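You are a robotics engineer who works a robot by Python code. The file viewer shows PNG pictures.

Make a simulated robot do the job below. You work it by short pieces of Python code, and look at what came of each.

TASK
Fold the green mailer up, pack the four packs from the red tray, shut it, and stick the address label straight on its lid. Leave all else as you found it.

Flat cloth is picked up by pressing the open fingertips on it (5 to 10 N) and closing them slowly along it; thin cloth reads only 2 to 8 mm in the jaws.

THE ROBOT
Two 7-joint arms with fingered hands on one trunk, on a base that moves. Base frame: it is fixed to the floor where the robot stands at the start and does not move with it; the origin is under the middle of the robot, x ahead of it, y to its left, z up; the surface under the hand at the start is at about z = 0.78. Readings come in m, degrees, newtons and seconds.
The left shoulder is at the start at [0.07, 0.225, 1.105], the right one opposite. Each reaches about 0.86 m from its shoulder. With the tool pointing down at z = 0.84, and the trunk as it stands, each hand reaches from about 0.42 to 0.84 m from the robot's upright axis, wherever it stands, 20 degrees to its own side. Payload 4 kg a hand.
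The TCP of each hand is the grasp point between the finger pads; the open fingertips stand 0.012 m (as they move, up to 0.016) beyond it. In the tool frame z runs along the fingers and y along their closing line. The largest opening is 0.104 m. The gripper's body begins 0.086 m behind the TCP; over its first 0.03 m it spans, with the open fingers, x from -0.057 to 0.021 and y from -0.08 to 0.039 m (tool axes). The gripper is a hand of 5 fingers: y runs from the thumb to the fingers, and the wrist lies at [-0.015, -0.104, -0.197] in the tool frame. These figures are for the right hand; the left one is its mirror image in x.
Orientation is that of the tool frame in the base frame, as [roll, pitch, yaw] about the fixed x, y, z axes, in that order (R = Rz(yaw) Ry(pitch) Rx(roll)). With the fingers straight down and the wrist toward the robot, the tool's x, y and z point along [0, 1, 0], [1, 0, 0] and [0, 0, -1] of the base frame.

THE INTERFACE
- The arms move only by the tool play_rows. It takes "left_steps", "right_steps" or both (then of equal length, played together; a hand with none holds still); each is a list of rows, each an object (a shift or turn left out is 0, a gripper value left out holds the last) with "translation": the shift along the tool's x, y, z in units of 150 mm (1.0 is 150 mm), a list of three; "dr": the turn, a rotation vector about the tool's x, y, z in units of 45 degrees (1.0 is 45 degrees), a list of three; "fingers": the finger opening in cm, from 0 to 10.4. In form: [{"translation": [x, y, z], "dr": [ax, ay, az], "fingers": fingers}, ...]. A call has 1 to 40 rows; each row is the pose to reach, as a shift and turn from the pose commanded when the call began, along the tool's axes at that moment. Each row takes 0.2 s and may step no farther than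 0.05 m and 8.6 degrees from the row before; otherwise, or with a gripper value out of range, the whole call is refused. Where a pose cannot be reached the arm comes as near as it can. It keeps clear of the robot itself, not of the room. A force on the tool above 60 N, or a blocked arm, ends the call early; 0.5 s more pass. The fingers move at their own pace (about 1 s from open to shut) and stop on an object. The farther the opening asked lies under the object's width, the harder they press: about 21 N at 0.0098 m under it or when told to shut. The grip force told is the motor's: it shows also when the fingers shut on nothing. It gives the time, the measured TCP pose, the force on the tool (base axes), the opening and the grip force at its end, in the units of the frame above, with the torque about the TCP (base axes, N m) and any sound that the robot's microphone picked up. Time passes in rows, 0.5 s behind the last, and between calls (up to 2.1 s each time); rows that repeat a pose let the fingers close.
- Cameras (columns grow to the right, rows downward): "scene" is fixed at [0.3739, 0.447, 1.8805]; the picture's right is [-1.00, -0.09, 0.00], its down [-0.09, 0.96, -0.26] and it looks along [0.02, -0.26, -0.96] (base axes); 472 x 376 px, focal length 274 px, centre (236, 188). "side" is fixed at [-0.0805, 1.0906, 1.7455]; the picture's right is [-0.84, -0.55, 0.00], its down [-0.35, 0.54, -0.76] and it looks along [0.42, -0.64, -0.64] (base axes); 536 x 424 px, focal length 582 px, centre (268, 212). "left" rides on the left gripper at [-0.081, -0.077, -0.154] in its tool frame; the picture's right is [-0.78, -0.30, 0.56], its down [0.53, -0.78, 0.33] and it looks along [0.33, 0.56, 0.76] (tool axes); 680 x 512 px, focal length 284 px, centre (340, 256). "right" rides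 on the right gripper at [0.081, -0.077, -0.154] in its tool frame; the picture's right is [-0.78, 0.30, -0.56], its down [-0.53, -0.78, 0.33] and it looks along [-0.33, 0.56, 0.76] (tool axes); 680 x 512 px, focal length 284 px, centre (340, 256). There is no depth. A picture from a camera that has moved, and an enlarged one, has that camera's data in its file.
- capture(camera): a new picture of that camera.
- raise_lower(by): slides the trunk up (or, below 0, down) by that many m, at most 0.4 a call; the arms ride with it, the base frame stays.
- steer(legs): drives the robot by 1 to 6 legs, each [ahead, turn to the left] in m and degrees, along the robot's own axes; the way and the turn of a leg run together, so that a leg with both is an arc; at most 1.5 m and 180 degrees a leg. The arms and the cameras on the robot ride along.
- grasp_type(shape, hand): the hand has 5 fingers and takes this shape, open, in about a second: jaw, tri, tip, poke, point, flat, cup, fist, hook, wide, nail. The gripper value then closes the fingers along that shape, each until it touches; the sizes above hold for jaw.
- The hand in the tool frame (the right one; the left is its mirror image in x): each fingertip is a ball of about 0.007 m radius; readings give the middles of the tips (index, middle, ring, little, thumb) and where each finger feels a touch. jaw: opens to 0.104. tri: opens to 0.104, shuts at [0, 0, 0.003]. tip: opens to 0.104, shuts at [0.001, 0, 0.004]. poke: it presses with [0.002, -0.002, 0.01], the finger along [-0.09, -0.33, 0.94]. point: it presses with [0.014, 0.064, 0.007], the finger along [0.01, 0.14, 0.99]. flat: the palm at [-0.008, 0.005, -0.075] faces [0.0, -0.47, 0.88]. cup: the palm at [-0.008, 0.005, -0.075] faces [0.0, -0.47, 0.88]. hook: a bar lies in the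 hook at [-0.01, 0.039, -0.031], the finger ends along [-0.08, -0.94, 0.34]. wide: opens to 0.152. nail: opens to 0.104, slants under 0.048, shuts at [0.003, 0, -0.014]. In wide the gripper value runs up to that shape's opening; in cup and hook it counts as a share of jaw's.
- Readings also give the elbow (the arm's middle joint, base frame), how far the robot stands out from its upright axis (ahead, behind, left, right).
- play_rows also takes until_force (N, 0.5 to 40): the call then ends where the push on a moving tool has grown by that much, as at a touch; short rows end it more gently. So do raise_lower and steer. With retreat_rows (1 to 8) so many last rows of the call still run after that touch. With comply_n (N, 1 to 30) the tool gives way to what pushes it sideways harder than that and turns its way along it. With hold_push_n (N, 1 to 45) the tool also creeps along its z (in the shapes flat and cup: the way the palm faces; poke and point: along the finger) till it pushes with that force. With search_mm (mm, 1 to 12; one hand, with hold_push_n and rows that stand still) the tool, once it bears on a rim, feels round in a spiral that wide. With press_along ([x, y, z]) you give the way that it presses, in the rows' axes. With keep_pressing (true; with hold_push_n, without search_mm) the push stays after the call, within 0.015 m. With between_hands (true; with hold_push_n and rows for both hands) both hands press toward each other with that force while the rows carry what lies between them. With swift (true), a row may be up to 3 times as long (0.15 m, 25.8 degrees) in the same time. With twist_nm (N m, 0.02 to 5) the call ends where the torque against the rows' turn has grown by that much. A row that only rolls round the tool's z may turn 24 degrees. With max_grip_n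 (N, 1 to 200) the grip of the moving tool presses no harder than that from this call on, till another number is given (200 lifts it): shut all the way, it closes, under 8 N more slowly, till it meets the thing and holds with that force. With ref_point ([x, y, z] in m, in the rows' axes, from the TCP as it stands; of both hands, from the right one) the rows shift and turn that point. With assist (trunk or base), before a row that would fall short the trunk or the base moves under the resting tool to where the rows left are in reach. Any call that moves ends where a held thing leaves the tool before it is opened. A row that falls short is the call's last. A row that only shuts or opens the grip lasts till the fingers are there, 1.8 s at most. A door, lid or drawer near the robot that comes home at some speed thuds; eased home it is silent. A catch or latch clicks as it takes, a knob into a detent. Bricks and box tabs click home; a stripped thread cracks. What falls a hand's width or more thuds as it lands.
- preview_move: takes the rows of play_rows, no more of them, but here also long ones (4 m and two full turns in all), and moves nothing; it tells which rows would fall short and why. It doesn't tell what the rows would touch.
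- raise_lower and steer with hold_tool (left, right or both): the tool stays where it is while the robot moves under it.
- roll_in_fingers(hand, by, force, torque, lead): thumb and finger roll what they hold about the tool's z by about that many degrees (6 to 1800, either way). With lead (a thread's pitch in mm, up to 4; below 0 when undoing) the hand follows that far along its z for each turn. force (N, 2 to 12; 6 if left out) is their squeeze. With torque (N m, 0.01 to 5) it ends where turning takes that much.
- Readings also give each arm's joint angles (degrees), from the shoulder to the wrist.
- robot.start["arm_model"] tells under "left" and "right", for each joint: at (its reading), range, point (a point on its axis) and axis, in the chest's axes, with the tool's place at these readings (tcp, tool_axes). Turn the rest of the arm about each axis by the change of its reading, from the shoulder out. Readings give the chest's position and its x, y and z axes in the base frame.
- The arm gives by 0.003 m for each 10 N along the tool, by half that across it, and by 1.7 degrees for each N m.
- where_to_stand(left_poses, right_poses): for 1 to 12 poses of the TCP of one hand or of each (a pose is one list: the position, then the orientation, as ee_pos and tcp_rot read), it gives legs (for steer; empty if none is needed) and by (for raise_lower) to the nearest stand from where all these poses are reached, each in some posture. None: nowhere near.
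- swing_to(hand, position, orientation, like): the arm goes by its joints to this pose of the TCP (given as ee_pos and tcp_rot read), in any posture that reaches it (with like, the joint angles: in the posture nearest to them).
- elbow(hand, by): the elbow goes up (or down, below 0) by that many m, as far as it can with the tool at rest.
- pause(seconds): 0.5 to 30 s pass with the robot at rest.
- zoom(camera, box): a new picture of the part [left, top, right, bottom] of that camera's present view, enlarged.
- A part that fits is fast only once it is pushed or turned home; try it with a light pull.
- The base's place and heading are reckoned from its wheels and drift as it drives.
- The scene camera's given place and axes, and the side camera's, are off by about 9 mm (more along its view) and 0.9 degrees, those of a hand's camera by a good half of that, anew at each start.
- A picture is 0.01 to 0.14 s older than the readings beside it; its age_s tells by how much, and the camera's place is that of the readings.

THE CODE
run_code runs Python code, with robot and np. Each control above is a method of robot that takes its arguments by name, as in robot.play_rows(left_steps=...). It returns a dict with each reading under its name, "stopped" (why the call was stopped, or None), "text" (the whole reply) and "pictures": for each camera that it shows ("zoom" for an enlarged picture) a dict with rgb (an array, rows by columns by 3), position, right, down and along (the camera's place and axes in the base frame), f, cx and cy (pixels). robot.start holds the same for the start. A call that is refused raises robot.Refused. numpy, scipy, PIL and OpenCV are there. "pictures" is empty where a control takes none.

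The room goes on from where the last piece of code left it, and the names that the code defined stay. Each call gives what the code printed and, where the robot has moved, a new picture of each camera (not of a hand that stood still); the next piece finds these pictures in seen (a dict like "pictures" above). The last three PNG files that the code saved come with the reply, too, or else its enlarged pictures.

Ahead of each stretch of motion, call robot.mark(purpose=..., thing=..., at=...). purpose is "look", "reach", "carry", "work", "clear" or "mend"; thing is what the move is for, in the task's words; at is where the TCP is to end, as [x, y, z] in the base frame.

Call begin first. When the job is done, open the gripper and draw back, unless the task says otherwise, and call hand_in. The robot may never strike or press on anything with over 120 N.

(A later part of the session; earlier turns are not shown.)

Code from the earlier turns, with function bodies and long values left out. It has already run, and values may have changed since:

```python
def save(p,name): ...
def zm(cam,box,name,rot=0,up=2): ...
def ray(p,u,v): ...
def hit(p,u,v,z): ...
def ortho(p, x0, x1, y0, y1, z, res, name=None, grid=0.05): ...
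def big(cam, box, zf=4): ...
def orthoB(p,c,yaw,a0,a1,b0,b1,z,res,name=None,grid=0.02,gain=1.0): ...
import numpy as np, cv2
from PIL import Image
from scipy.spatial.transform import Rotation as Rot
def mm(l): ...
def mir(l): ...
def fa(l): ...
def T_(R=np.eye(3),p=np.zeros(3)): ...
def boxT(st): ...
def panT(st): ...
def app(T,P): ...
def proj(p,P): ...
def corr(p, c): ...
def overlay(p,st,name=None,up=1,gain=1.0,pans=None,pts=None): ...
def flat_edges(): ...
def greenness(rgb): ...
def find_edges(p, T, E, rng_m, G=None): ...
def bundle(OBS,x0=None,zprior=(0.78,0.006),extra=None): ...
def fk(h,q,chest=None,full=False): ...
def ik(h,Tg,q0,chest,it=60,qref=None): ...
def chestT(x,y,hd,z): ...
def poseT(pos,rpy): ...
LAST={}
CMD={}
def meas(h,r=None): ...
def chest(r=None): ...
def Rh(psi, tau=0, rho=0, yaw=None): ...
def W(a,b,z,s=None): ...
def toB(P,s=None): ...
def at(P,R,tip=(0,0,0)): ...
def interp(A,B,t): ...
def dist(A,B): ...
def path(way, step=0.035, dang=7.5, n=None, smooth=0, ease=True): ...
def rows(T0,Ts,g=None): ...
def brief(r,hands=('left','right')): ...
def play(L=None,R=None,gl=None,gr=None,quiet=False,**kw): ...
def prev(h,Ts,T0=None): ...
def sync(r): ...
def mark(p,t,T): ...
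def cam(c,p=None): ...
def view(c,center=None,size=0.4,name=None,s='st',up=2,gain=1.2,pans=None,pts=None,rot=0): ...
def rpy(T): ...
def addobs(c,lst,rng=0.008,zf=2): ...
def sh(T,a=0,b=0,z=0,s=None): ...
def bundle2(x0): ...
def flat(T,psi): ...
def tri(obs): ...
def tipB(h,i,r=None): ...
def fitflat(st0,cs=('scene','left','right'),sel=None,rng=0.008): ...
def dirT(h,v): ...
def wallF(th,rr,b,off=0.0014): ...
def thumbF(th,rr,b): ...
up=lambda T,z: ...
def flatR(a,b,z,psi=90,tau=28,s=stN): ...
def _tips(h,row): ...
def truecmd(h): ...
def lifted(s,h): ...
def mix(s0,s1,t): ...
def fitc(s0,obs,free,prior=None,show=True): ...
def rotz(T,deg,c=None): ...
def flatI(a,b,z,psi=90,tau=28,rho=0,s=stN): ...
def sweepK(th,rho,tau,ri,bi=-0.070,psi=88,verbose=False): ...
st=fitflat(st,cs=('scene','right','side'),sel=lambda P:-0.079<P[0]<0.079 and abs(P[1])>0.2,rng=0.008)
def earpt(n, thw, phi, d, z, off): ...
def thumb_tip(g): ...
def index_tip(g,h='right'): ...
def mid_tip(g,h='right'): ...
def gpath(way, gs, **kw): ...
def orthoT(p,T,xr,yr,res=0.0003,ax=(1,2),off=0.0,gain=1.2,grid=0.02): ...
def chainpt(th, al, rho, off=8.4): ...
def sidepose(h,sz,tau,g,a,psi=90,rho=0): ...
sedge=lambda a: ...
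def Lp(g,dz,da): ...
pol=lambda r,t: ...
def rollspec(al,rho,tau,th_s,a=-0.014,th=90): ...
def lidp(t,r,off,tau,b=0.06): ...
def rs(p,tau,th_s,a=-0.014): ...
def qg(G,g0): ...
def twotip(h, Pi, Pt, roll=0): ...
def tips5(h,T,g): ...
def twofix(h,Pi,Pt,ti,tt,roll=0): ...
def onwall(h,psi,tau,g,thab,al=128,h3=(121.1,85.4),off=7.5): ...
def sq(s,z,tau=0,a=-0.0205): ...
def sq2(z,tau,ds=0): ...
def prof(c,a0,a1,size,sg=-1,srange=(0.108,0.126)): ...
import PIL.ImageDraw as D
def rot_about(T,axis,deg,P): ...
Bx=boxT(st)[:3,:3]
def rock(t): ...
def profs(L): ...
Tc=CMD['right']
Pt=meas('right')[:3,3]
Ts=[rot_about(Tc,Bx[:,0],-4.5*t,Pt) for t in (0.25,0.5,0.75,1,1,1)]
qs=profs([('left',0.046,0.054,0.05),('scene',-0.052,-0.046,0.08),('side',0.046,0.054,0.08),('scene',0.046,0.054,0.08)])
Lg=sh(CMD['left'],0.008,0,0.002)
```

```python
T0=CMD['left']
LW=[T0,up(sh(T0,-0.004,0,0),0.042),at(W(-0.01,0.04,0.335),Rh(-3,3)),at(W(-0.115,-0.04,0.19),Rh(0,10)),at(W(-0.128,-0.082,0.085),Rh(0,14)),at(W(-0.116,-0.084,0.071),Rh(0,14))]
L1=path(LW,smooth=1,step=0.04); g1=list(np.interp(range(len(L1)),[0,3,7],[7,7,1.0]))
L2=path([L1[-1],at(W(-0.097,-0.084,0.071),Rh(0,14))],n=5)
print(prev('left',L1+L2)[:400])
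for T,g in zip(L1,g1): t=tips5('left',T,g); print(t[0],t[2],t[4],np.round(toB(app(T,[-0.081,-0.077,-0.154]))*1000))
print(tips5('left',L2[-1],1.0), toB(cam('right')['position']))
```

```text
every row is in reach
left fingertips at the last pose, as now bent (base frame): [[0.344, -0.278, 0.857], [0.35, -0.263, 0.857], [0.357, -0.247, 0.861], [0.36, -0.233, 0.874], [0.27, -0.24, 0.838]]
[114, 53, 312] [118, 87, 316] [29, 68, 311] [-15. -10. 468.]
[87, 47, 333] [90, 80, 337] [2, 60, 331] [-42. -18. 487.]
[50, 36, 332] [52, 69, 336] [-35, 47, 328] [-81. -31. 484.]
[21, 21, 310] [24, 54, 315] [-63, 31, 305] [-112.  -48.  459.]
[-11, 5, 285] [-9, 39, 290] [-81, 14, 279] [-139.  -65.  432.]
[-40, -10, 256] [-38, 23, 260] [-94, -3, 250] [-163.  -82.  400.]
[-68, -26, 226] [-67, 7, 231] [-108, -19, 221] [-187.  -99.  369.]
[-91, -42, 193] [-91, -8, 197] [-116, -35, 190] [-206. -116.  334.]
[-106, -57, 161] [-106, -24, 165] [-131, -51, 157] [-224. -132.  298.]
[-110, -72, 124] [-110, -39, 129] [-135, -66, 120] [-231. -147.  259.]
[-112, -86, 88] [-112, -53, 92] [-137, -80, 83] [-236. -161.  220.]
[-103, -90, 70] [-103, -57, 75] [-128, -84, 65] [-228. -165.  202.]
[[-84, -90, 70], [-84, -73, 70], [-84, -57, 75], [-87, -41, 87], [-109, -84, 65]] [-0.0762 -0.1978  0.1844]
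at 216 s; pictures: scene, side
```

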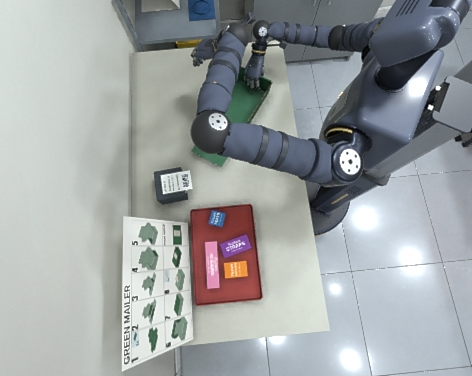

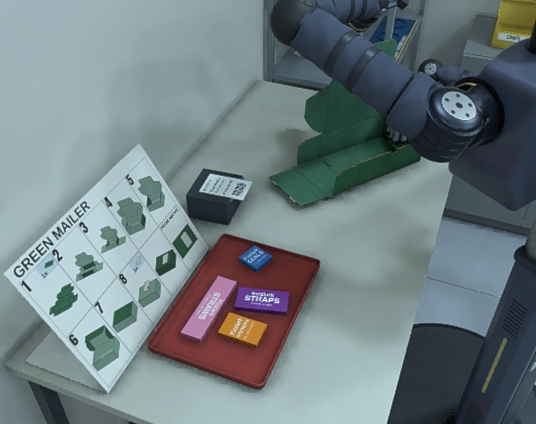

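```python
LW=[T0,up(sh(T0,-0.002,0,0),0.056),at(W(-0.01,0.04,0.345),Rh(-3,3)),at(W(-0.115,-0.04,0.19),Rh(0,10)),at(W(-0.13,-0.082,0.085),Rh(0,14)),at(W(-0.12,-0.084,0.072),Rh(0,14))]
L1=path(LW,smooth=1,step=0.036); g1=list(np.interp(range(len(L1)),[0,4,8],[7,7,1.0]))
L2=path([L1[-1],at(W(-0.101,-0.084,0.072),Rh(0,14))],n=4)
mark('reach','green mailer, front wall',L1[-1])
r=play(L=L1,gl=g1,quiet=True); print(r['stopped'],tipB('left',0))
mark('work','green mailer, front wall',L2[-1])
r=play(L=L2,until_force=7)
qs=profs([('scene',-0.052,-0.046,0.08),('side',0.046,0.054,0.08),('scene',0.046,0.054,0.08)])
view('scene',center=W(-0.03,-0.1,0.03),size=0.2,name='b.png',gain=2,s=None)
view('right',center=W(-0.078,-0.118,0.08),size=0.06,name='c.png',s=None,up=1.5,gain=2.0)
print([tipB('left',i).tolist() for i in range(5)],boxT(st)[:3,:3].T@np.array(LAST['r']['right_ft_torque']))
```

```text
None [-106.6  -89.8   73.9]
t=220.3 stopped=stopped in row 4 (left hand): the force on the tool changed by as much as was asked; the commanded pose now lies on the row's line, as far along as the tool got
 l B=[-106.4  -86.4   72.1] F_B=[-3.   0.4  0. ] gap=0.0091 gf=0.1 q=[69, -8, -112, 108, 20, -106, 118] err=0.0mm 0.0deg
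 r B=[ -30.  -123.5   19.3] F_B=[4.  0.7 2.6] gap=0.0110 gf=13.0 q=[29, 33, -33, 88, 80, -89, -56] err=17.7mm 3.7deg
  | left_touch: [-, [0.0114, 0.0366, -0.0035], -, -, -]
  | right_touch: [[0.0058, 0.007, 0.0029], [-0.0101, 0.0062, 0.003], [-0.0266, 0.0041, -0.0003], -, [-0.0013, -0.0029, 0.0014]]
  | left joints allow a turn about the tool's z of: [120.0, -40.0]
  | stops so far: 1, the hardest at 61 N
  | stopped in row 4 (left hand): the force on the tool changed by as much as was asked; the commanded pose now lies on the row's line, as far along as the tool got
[[-93.6, -91.9, 72.3], [-90.9, -74.7, 70.1], [-94.9, -58.0, 75.0], [-95.5, -44.1, 86.6], [-119.0, -86.2, 66.1]] [-0.0054 -0.1117 -0.06  ]
at 220 s; pictures: scene, left, side, a.png, b.png, c.png
```

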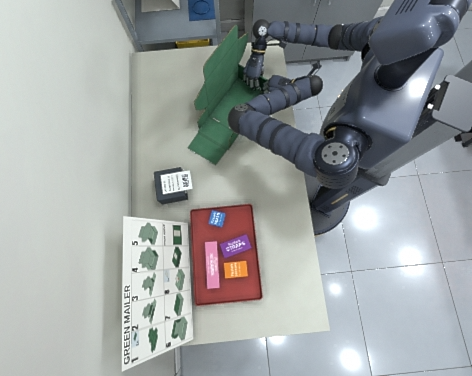

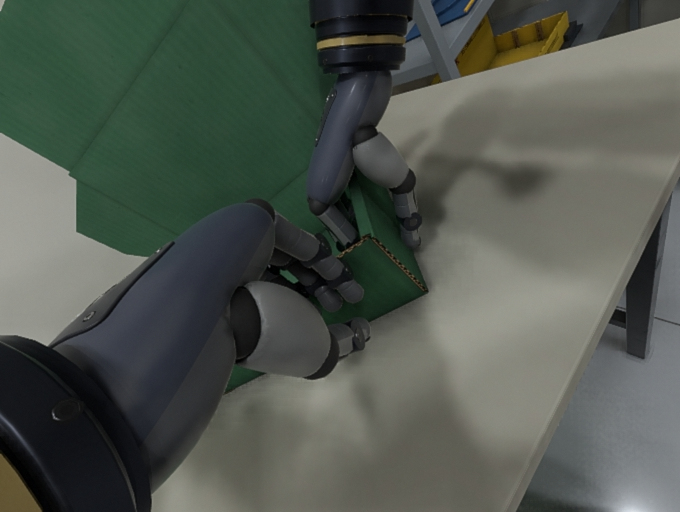

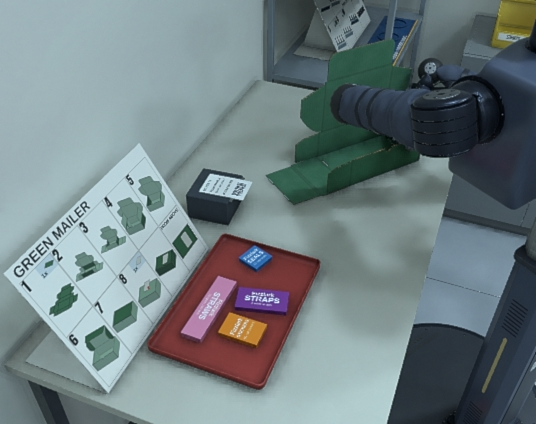

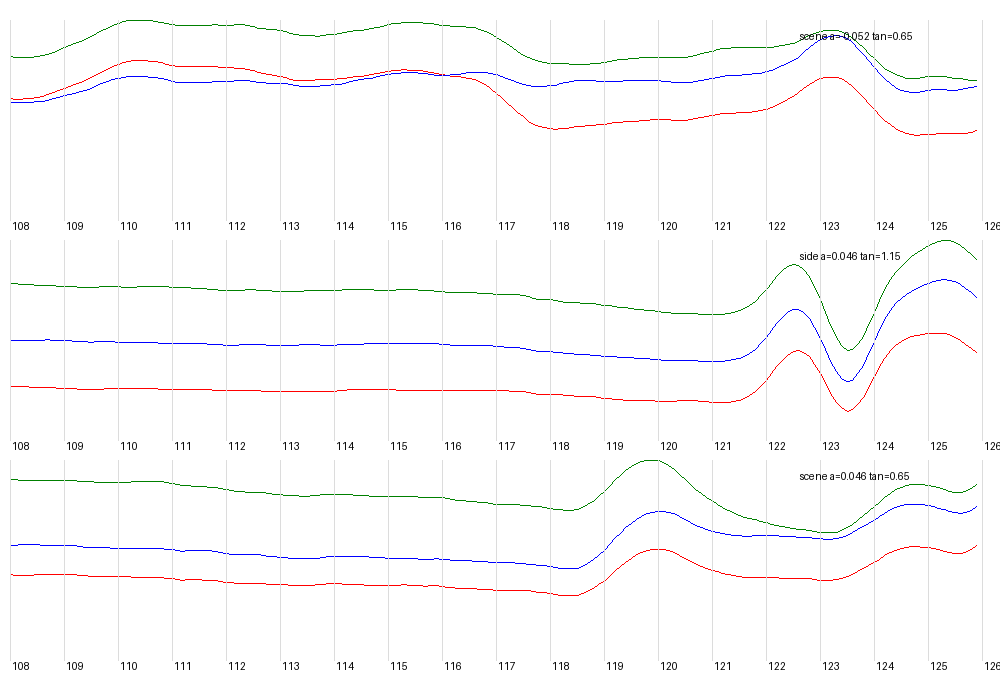

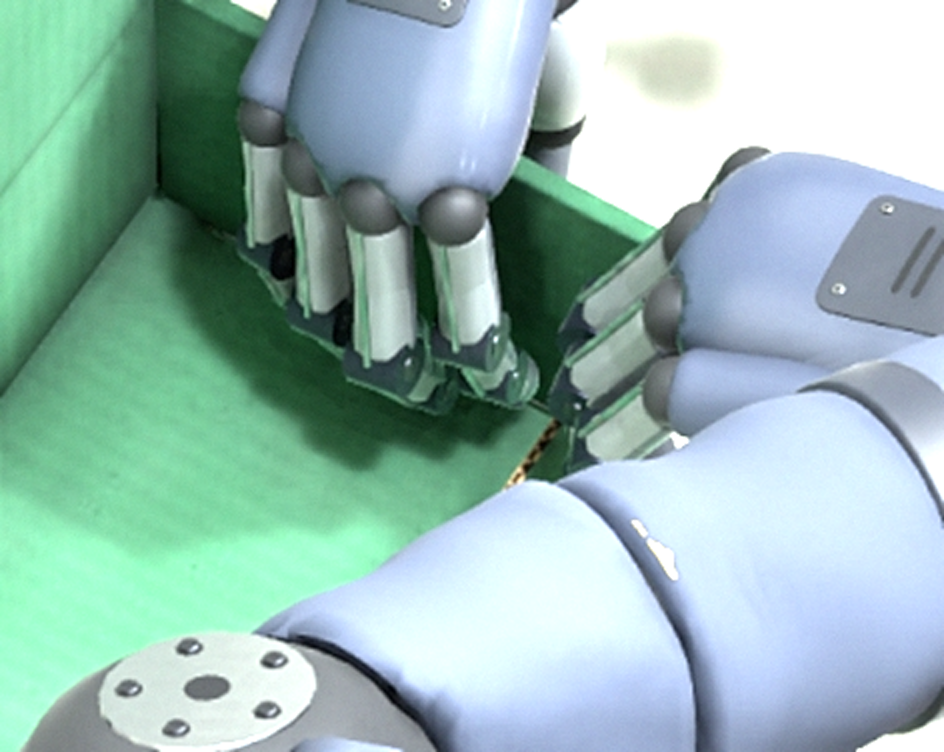

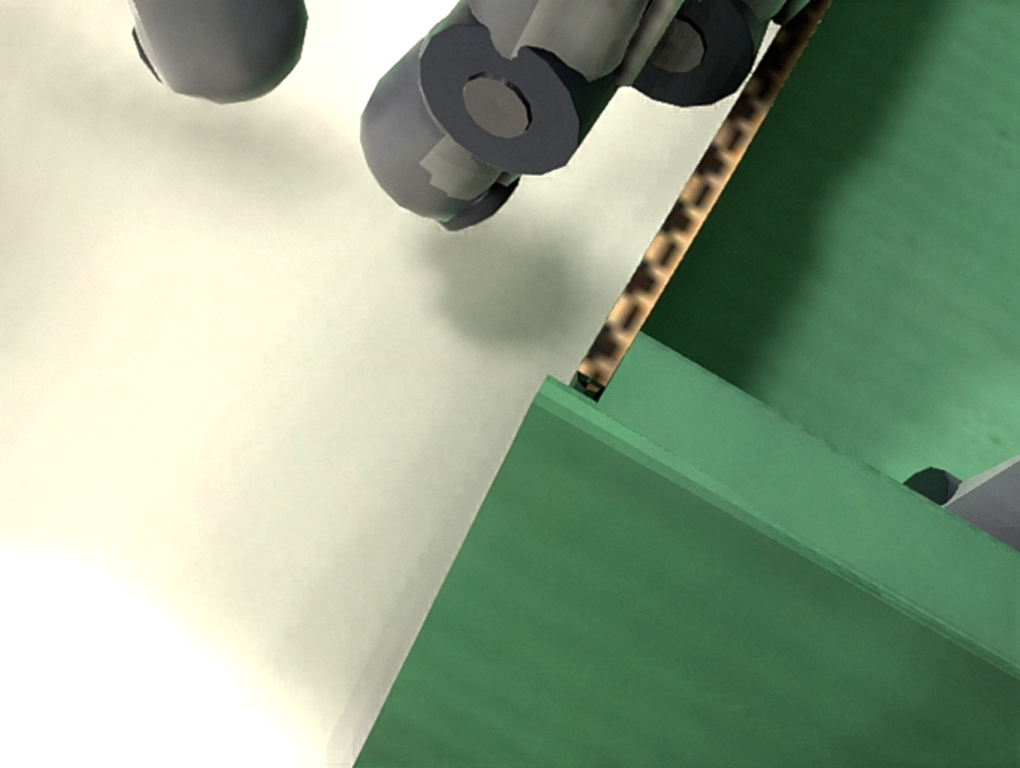

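```python
view('side',center=W(0.05,-0.116,0.003),size=0.08,name='a.png',up=1.5,gain=3,s=None)
view('scene',center=W(0.05,-0.116,0.003),size=0.08,name='b.png',up=2,gain=3.5,s=None)
q=view('left',center=W(-0.06,-0.115,0.07),size=0.08,name='c.png',up=1.5,gain=2.2,s=None); print(toB(q['position']))
```

```text
[-0.2142 -0.1614  0.204 ]
at 220 s; pictures: a.png, b.png, c.png
```

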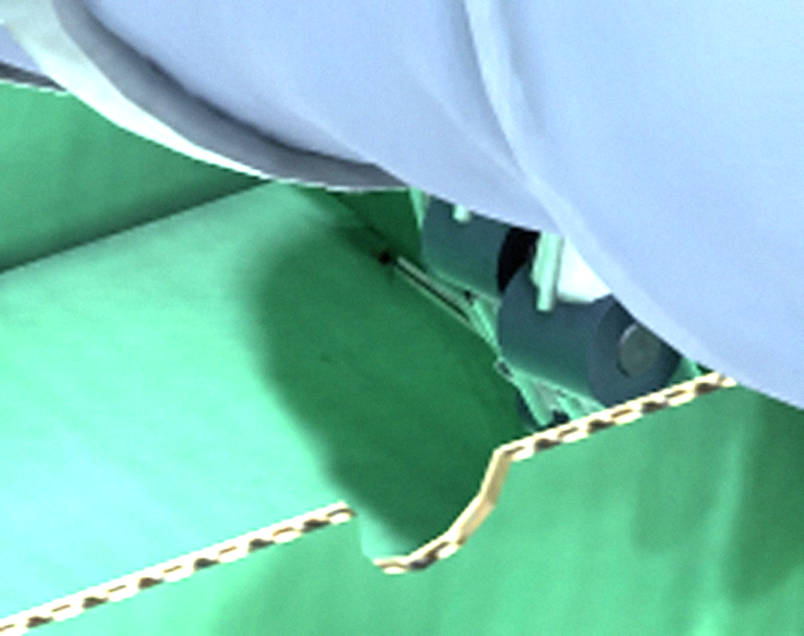

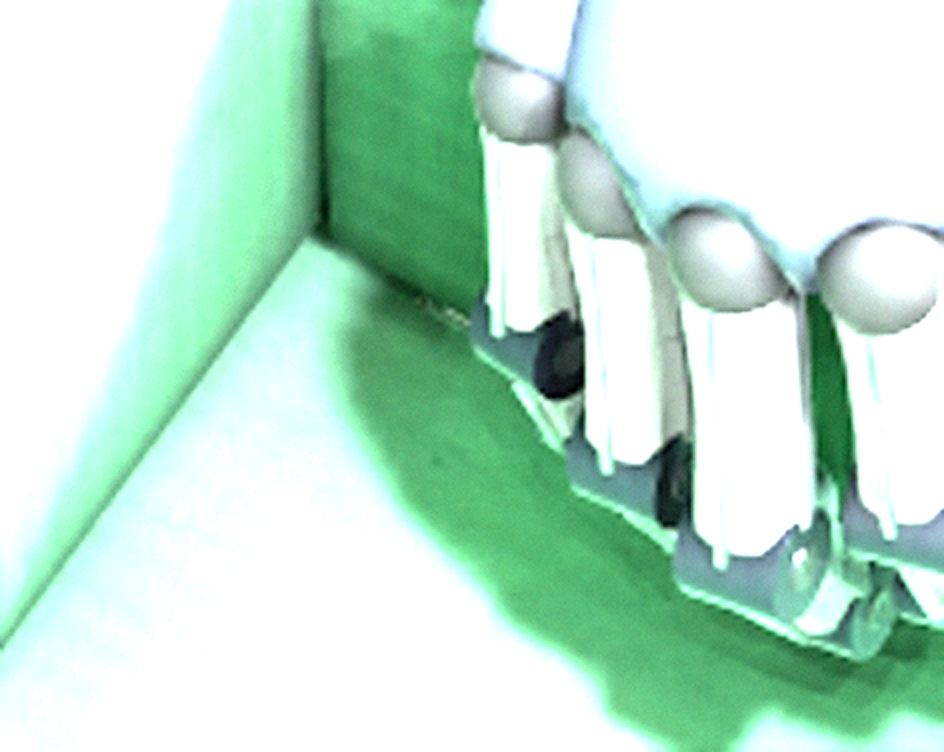

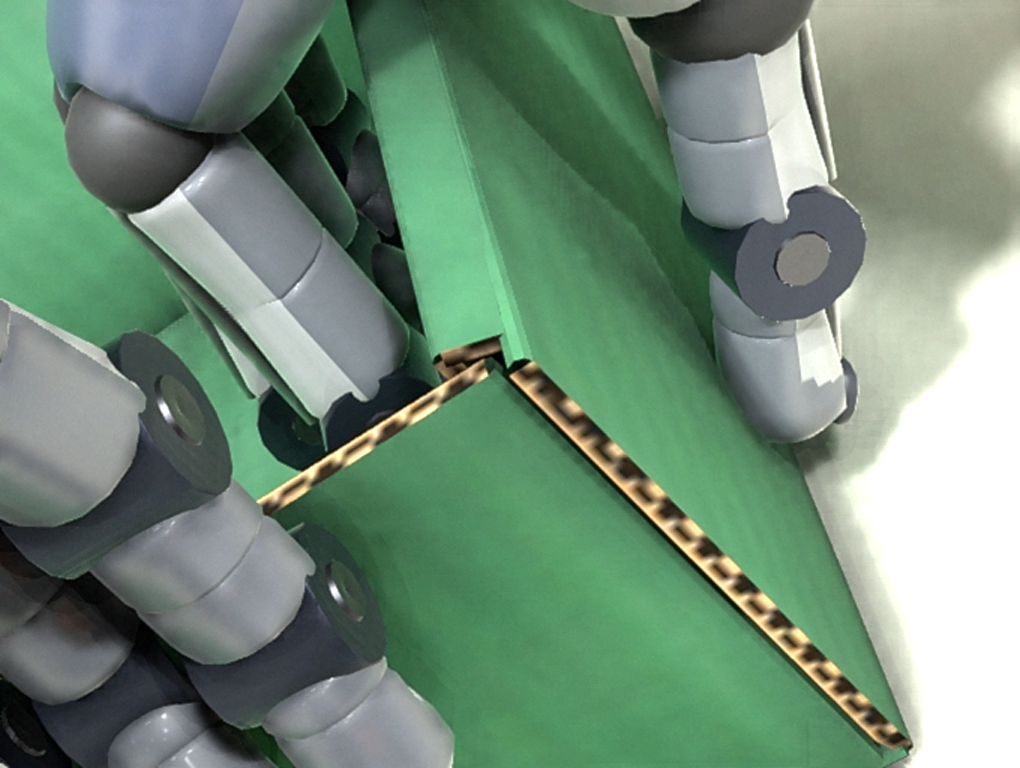

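```python
CMD['right']=truecmd('right'); CMD['left']=truecmd('left')
print(toB(CMD['right'][:3,3]),toB(CMD['left'][:3,3]),np.degrees(Rot.from_matrix(Rh(90).T@CMD['right'][:3,:3]).as_rotvec()))
Lg=sh(CMD['left'],-0.0055,0,0)
mark('work','green mailer, right tabs',CMD['right'])
r=play(L=path([CMD['left'],Lg],n=2),R=[up(CMD['right'],0.001)]*4,max_grip_n=3)
view('side',center=W(0.05,-0.116,0.003),size=0.08,name='a.png',up=1.5,gain=3,s=None)
view('scene',center=W(0.06,-0.116,0.04),size=0.12,name='b.png',up=2,gain=2.2,s=None)
view('right',center=W(-0.078,-0.118,0.08),size=0.06,name='c.png',s=None,up=1.5,gain=2.0);
```

```text
[-0.031  -0.1226  0.0164] [-0.1068 -0.0842  0.072 ] [ 0.041  14.3018 -0.7487]
t=222.1 stopped=None
 l B=[-112.2  -84.6   71.7] F_B=[0.3 0.  0. ] gap=0.0083 gf=0.0 q=[68, -8, -111, 109, 18, -107, 117] err=0.5mm 0.2deg
 r B=[ -31.3 -122.    19.1] F_B=[ 1.  -0.1  2.7] gap=0.0099 gf=2.2 q=[29, 33, -33, 88, 80, -89, -56] err=1.8mm 0.3deg
  | left_mean force: [-0.09, 0.13, 0.08]
  | right_mean force: [0.81, 0.23, 2.36]
  | right_touch: [[0.006, 0.0067, 0.0035], -, -, -, [-0.0025, -0.0037, 0.0018]]
  | left joints allow a turn about the tool's z of: [120.0, -30.0]
  | right joints allow a turn about the tool's z of: [120.0, -130.0]
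  | stops so far: 1, the hardest at 61 N
at 222 s; pictures: scene, left, side, a.png, b.png, c.png
```

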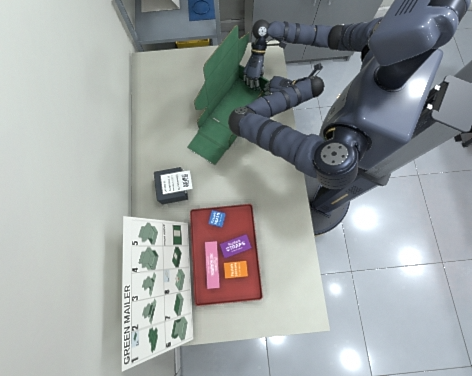

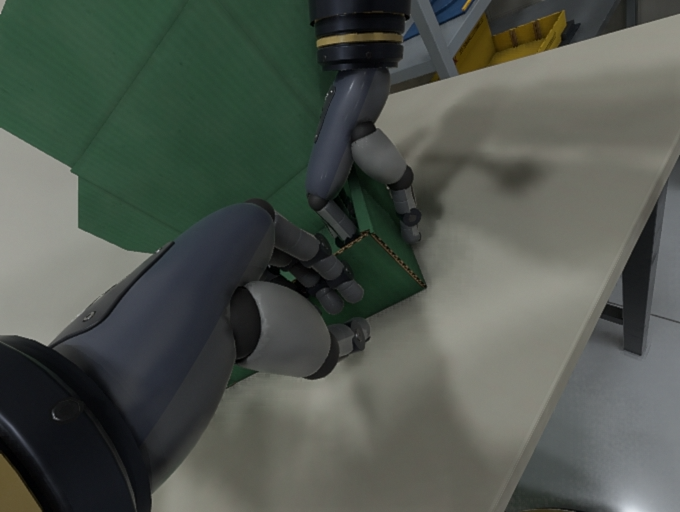

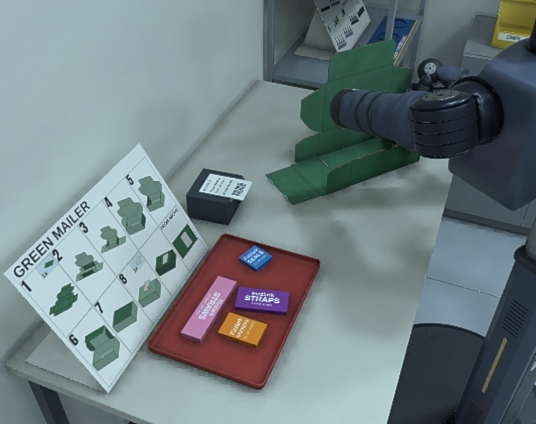

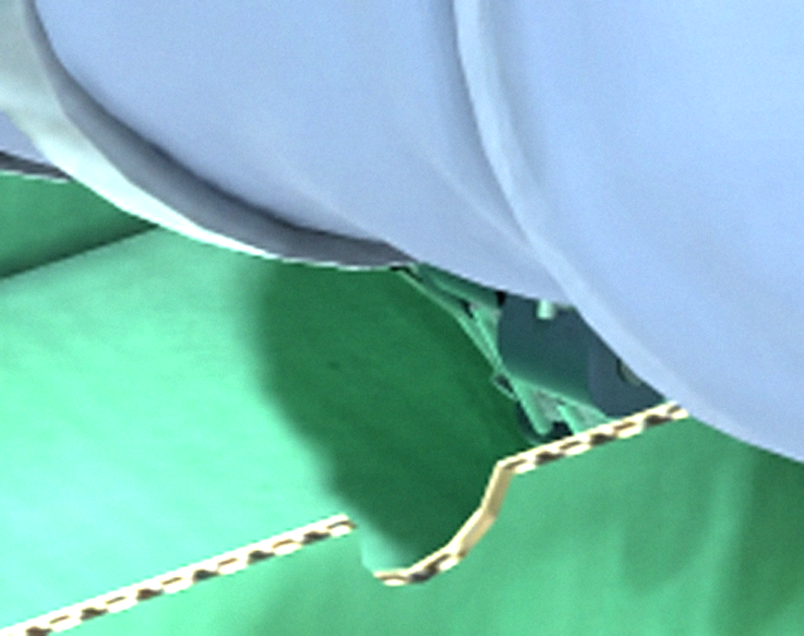

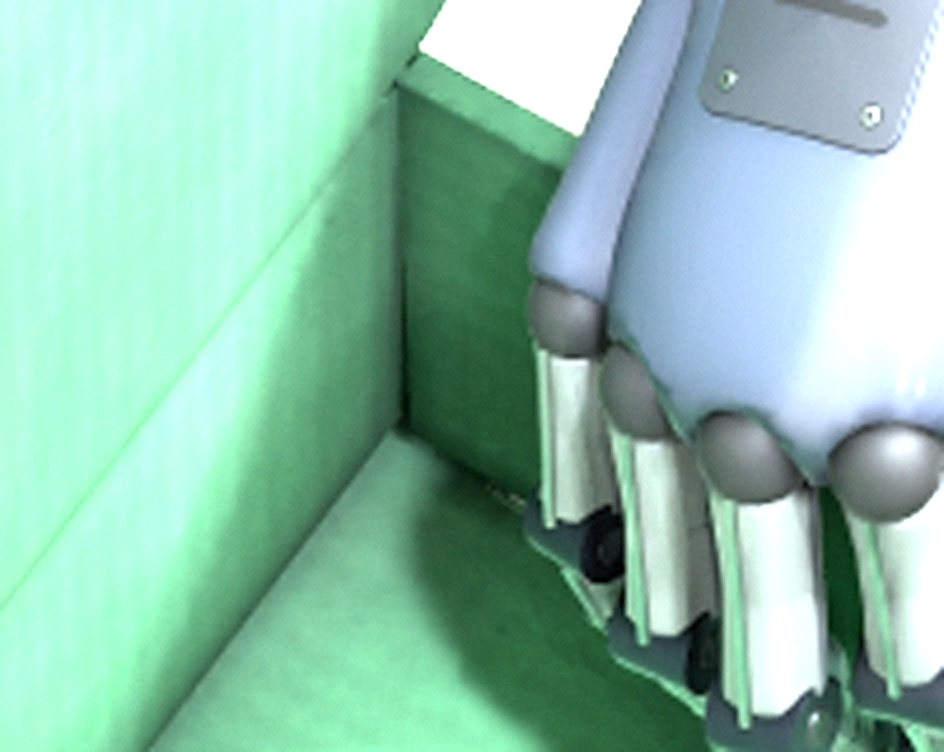

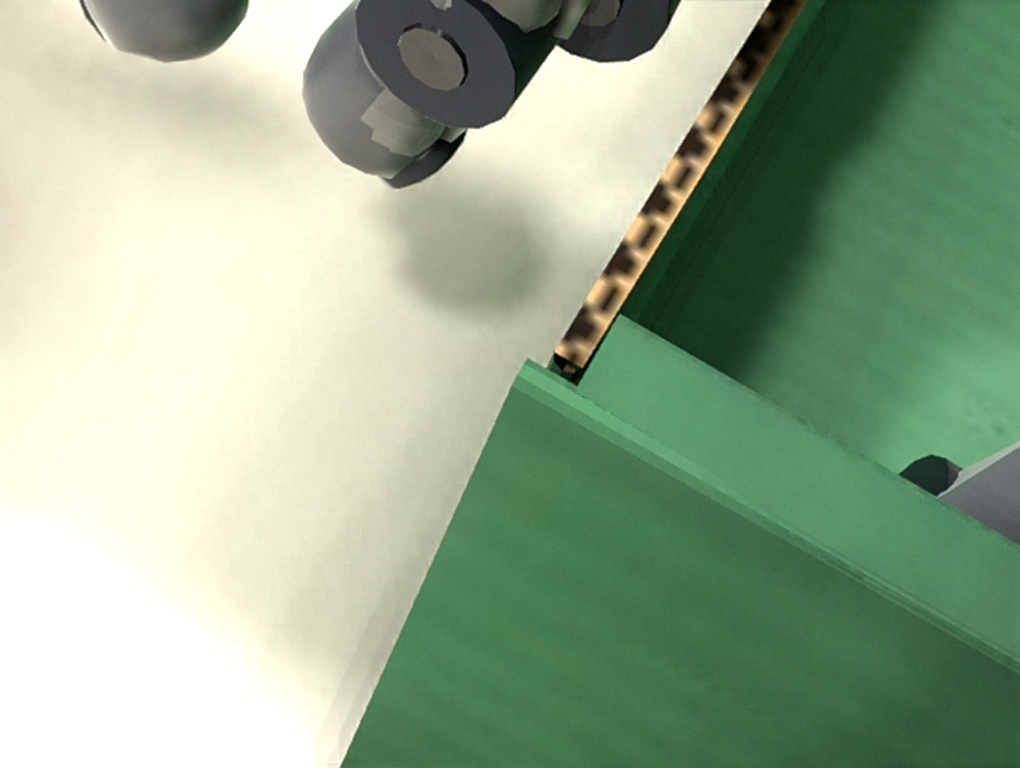

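```python
Tc=CMD['right']; P=app(Tc,[-0.0487,0.012,-0.075])
Tg=rot_about(rot_about(Tc,Bx[:,0],3,Tc[:3,3]),Bx[:,1],5,P)
Ts=path([Tc,Tg],n=4)+[Tg]*4
mark('work','green mailer, right tabs',Tg)
r=play(R=Ts,gr=0,max_grip_n=8,hold_push_n=36,press_along=dirT('right',(0,0,-1)))
print(r['text'])
view('left',center=W(-0.06,-0.115,0.07),size=0.08,name='a.png',up=1.5,gain=2.2,s=None)
view('scene',center=W(0.06,-0.116,0.04),size=0.12,name='b.png',up=2,gain=2.2,s=None)
view('scene',center=W(0.075,-0.12,0.085),size=0.04,name='c.png',up=2,gain=1.8,s=None)
print([tipB('right',i).tolist() for i in range(5)],boxT(st)[:3,:3].T@np.array(LAST['r']['right_ft_torque']))
```

```text
t=223.9 stopped=None
 l B=[-114.1  -82.4   72.7] F_B=[0.8 0.9 0.3] gap=0.0083 gf=0.1 q=[68, -8, -111, 109, 18, -107, 117] err=2.5mm 0.1deg
 r B=[ -31.2 -120.4   16.9] F_B=[ 2.6 -1.2 34.7] gap=0.0084 gf=8.3 q=[29, 32, -32, 85, 83, -89, -59] err=0.0mm 0.0deg
  | left_mean force: [0.05, 0.28, -0.15]
  | right_mean force: [1.77, -1.5, 33.78]
  | right_touch: [[0.0071, 0.0044, 0.0044], -, [-0.0319, 0.0054, 0.0064], -, [-0.0015, -0.006, 0.0026]]
  | right joints allow a turn about the tool's z of: [120.0, -120.0]
  | heard: click, click
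  | stops so far: 1, the hardest at 61 N
clock: 223.9
left_ee_pos: [0.2929, -0.2478, 0.8527]
left_tcp_rot: [166.0, 0.1, 66.3]
left_contact_force: [1.1, 0.5, 0.3]
left_mean force: [0.05, 0.28, -0.15]
left_ft_torque: [0.05, 0.04, 0.0]
left_finger_gap: 0.0083
left_finger_force: 0.1
left_shape: jaw
left_fingertips: [[-0.0055, 0.0125, 0.0029], [0.0108, 0.0121, 0.0032], [0.0283, 0.0119, -0.0001], [0.0422, 0.0142, -0.0116], [0.0002, -0.0137, 0.0028]]
left_joint angles: [67.5, -7.5, -111.2, 108.8, 18.5, -107.2, 117.1]
left_elbow: [0.4014, 0.0169, 1.0757]
right_ee_pos: [0.3534, -0.316, 0.7969]
right_tcp_rot: [176.9, -14.9, 158.0]
right_contact_force: [1.9, -2.1, 34.7]
right_mean force: [1.77, -1.5, 33.78]
right_ft_torque: [-1.05, -1.42, 0.32]
right_finger_gap: 0.0084
right_finger_force: 8.3
right_shape: jaw
right_fingertips: [[0.0062, 0.0088, 0.004], [-0.0113, 0.0099, 0.0029], [-0.0273, 0.0081, -0.0009], [-0.0428, 0.0177, -0.0135], [-0.0006, -0.0108, 0.0033]]
right_touch: [[0.0071, 0.0044, 0.0044], -, [-0.0319, 0.0054, 0.0064], -, [-0.0015, -0.006, 0.0026]]
right_joint angles: [28.7, 32.3, -32.2, 84.9, 83.1, -89.2, -58.7]
right_elbow: [0.0608, -0.4455, 0.9624]
right joints allow a turn about the tool's z of: [120.0, -120.0]
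trunk travel left (down, up): [-0.701, 0.239]
robot x, y, heading: [-0.0013, 0.0004, -21.7]
stands out: [0.562, 0.27, 0.308, 0.471]
chest position: [-0.0032, 0.0023, 1.2045]
chest axes: [[0.9293, -0.3693, 0.0031], [0.3693, 0.9293, -0.001], [-0.0025, 0.002, 1.0]]
heard: click, click
stops so far: 1, the hardest at 61 N
[[-38.4, -111.6, 15.1], [-21.2, -110.0, 11.7], [-4.7, -111.5, 11.2], [13.3, -102.1, 19.8], [-31.3, -131.0, 13.0]] [-0.3876 -1.723   0.32  ]
at 224 s; pictures: scene, right, side, a.png, b.png, c.png
```

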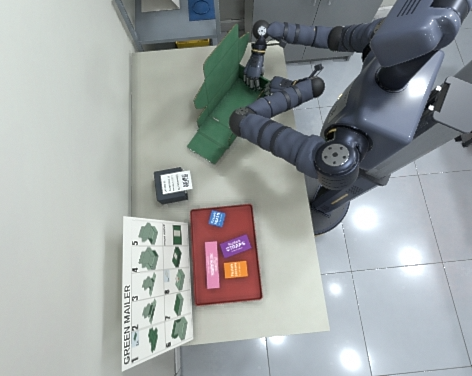

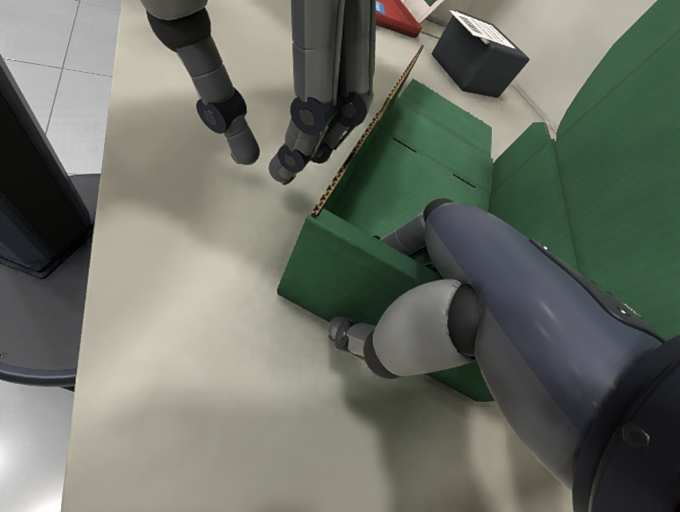

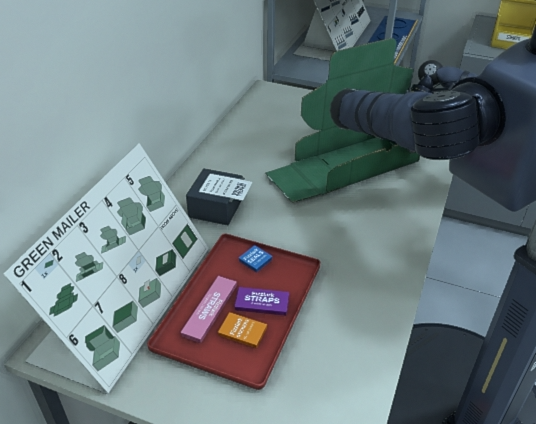

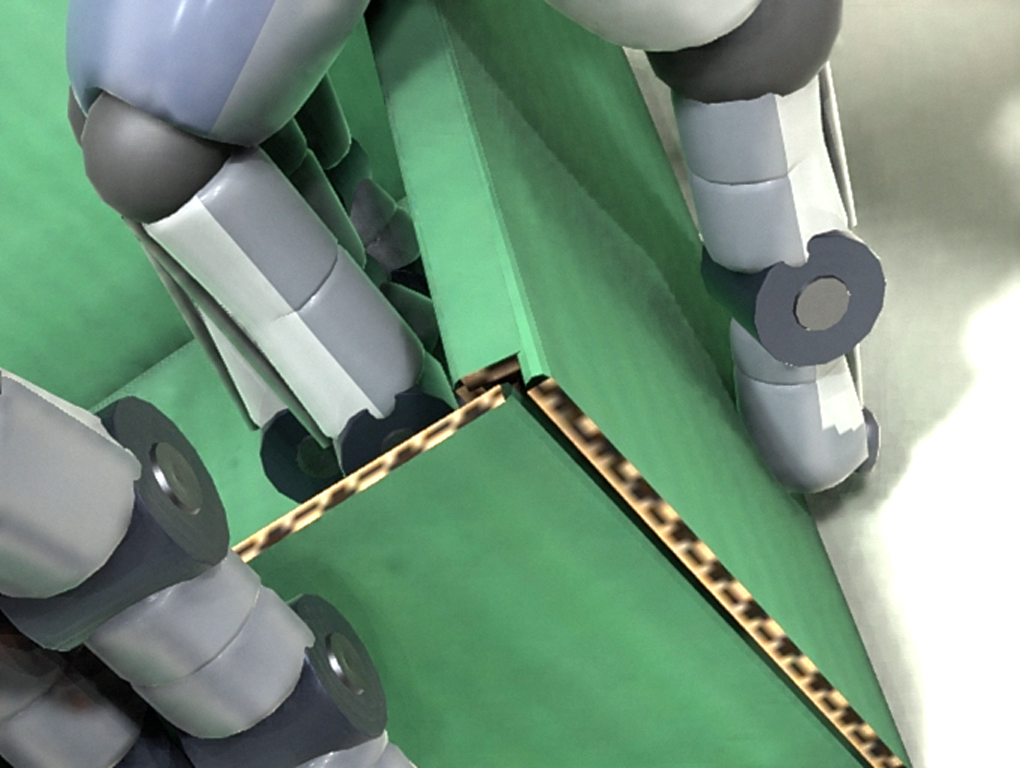

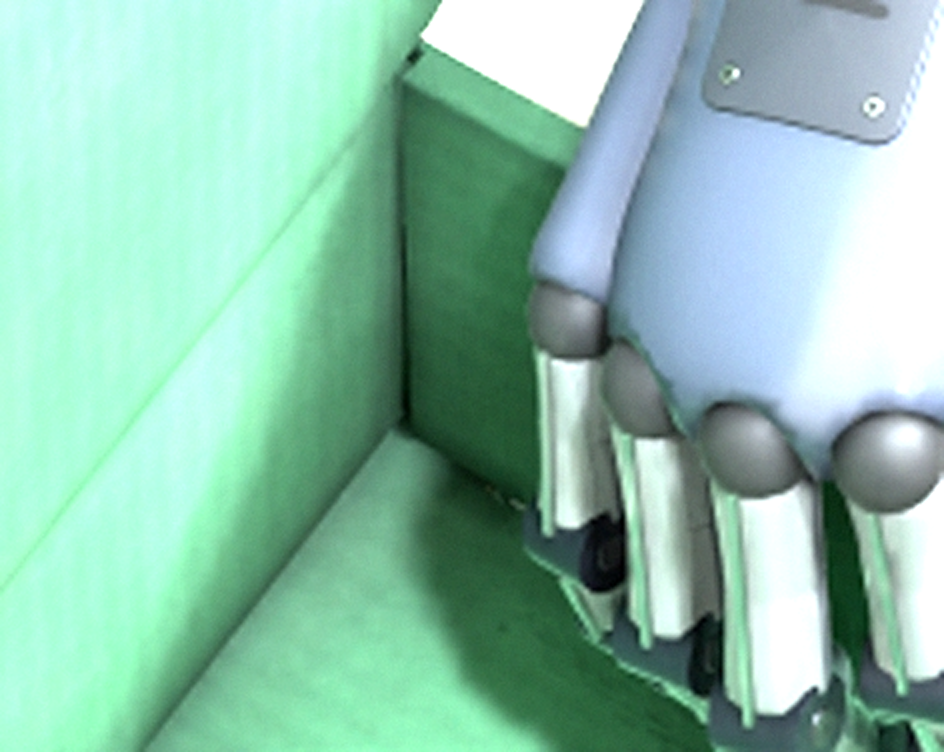

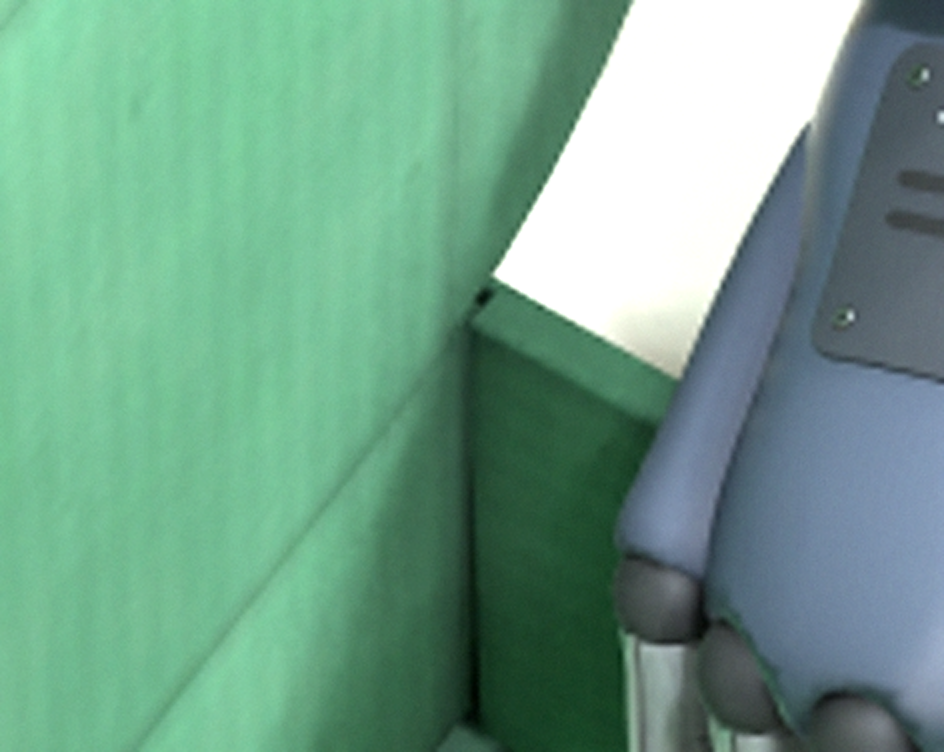

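```python
st.update(oR=90,sR=82,iR=98,eKR=90,eFR=90,F=90.5,K=91,lid=1,roll=2.5)
CMD['right']=truecmd('right')
p2=view('side',center=W(0,0.08,0.08),size=0.55,name='a.png',gain=1.4); p1=view('scene',center=W(0,0.05,0.05),size=0.55,name='b.png',gain=1.3); p4=cam('right'); p4['up']=1.5; overlay(p4,st,'c.png',up=1.5,gain=1.5)
print(toB(CMD['right'][:3,3]),np.degrees(Rot.from_matrix(Rh(90).T@CMD['right'][:3,:3]).as_rotvec()))
```

```text
[-0.0372 -0.1223  0.0039] [-2.9931 19.2679 -1.0037]
at 224 s; pictures: scene, side, a.png, b.png, c.png
```

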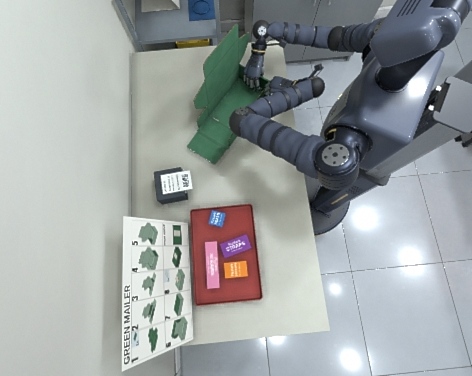

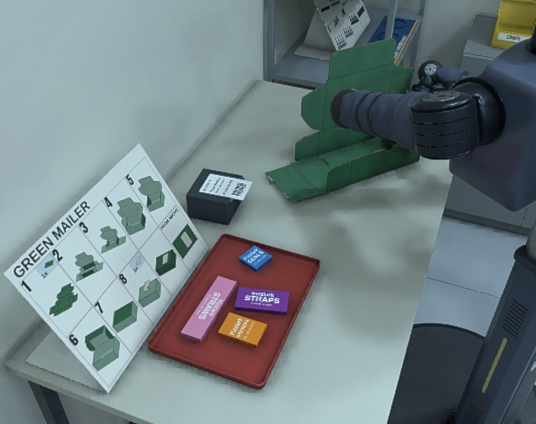

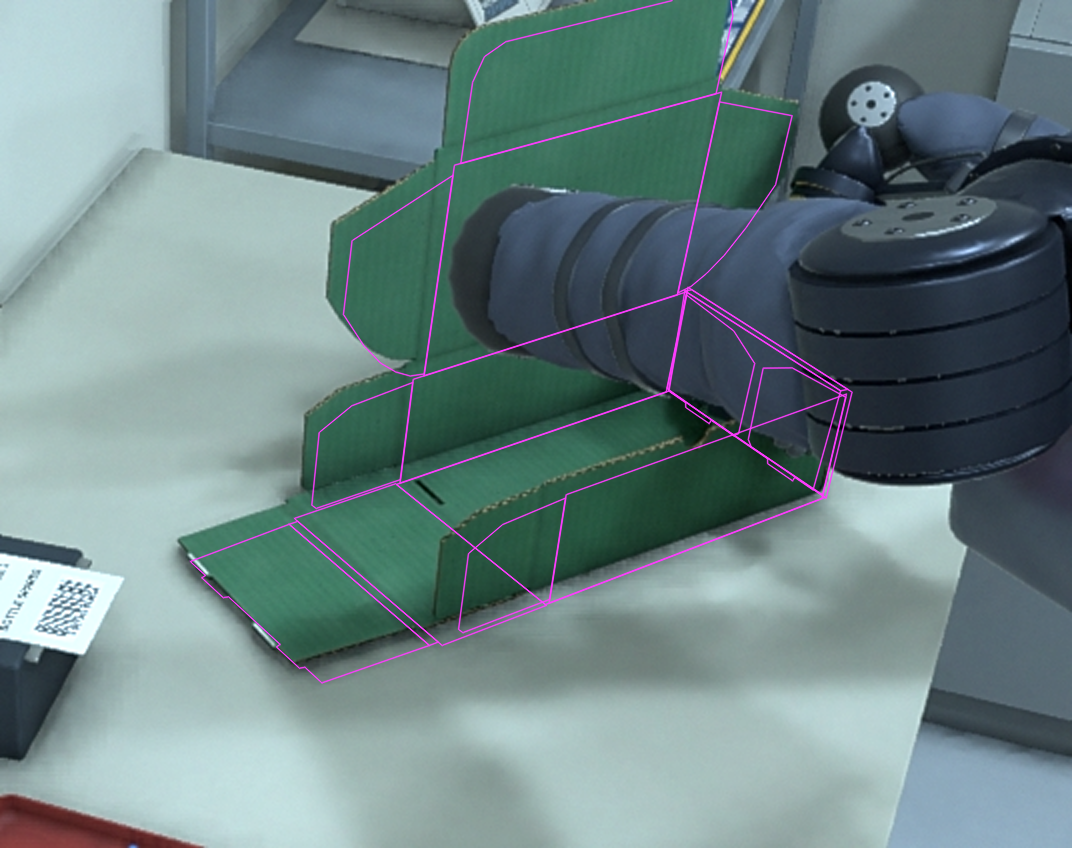

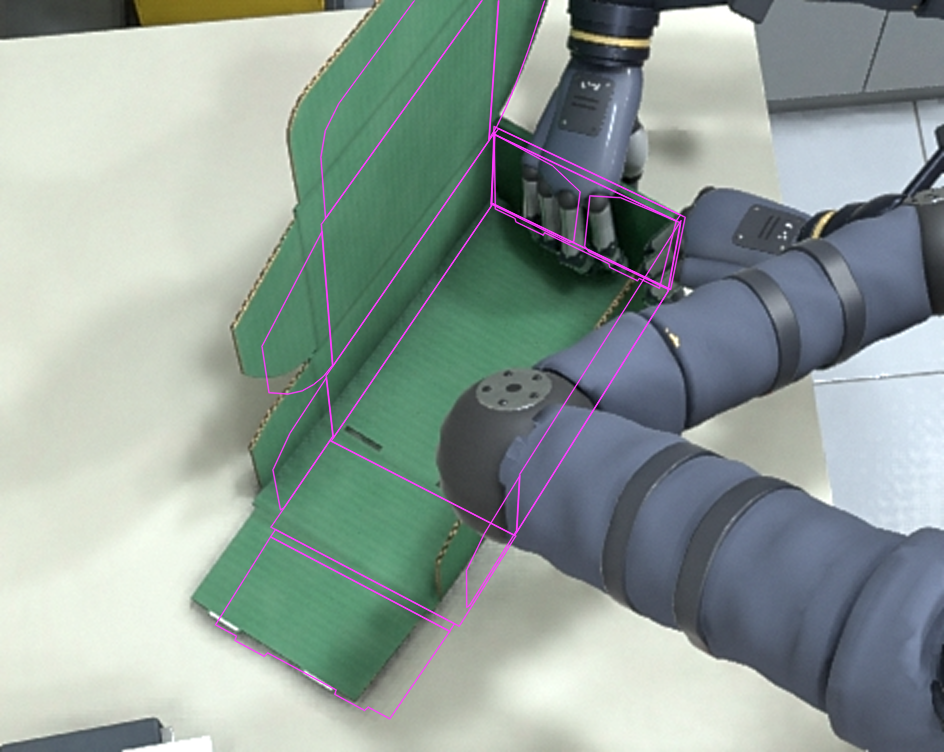

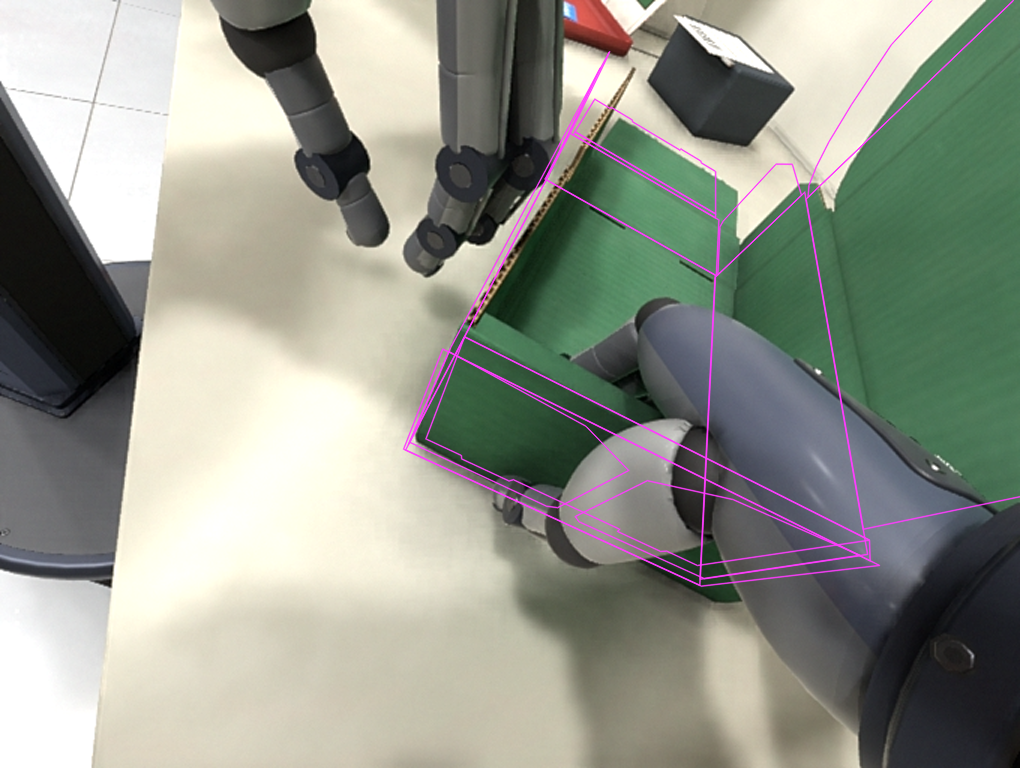

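```python
obs=[(p2,179,542,'iL',(74,298,3)),(p2,299,661,'iL',(-74,298,3)),(p2,287,502,'oL',(81,210,3)),(p2,305,416,'eKL',(145,197)),(p2,441,538,'eFL',(-145,197)),(p2,331,224,'dL',(285,188)),(p2,797,102,'dR',(285,-188)),
(p1,192,600,'iL',(74,298,3)),(p1,355,700,'iL',(-74,298,3)),(p1,233,328,'dL',(285,188)),(p1,501,114,'oR',(81,-210,0)),(p4,417,438,'base',(-81,-125,0)),(p4,722,602,'base',(81,-125,0)),(p4,737,190,'iL',(74,298,3)),(p4,619,118,'iL',(-74,298,3))]
s2=fitc(st,obs,['x','y','z','yaw','roll','K','lid','F','oL'],prior={'x':0.02,'y':0.02,'z':0.004,'yaw':5,'roll':2,'K':2,'F':2,'lid':3,'oL':1})
st.update(s2); print([tipB('right',i).tolist() for i in range(5)])
SF=dict(st,roll=0,z=0.78,oL=0)
Pm=toB(meas('right')[:3,3],SF); print(Pm,np.degrees(Rot.from_matrix(Rh(90).T@meas('right')[:3,:3]).as_rotvec()))
```

```text
{'x': (0.4377, 0.0011), 'y': (-0.2252, 0.0009), 'z': (0.7845, 0.0012), 'yaw': (-27.5, 0.2), 'roll': (0.7, 0.3), 'K': (90.2, 1.3), 'lid': (1.0, 2.1), 'F': (91.1, 1.5), 'oL': (0.1, 0.5)} res mm [2.  3.4 2.6 1.7 0.5 1.2 0.6 1.7 2.1 0.7 3.4 2.9 4.1 1.4 2.6]
[[-40.6, -111.0, 12.0], [-23.6, -108.4, 8.6], [-7.1, -108.8, 8.1], [10.3, -98.1, 16.6], [-32.3, -129.9, 10.2]]
[-0.0329 -0.1194  0.0169] [-2.3687 15.0314 -5.037 ]
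at 224 s; pictures: none, as the robot has not moved
```

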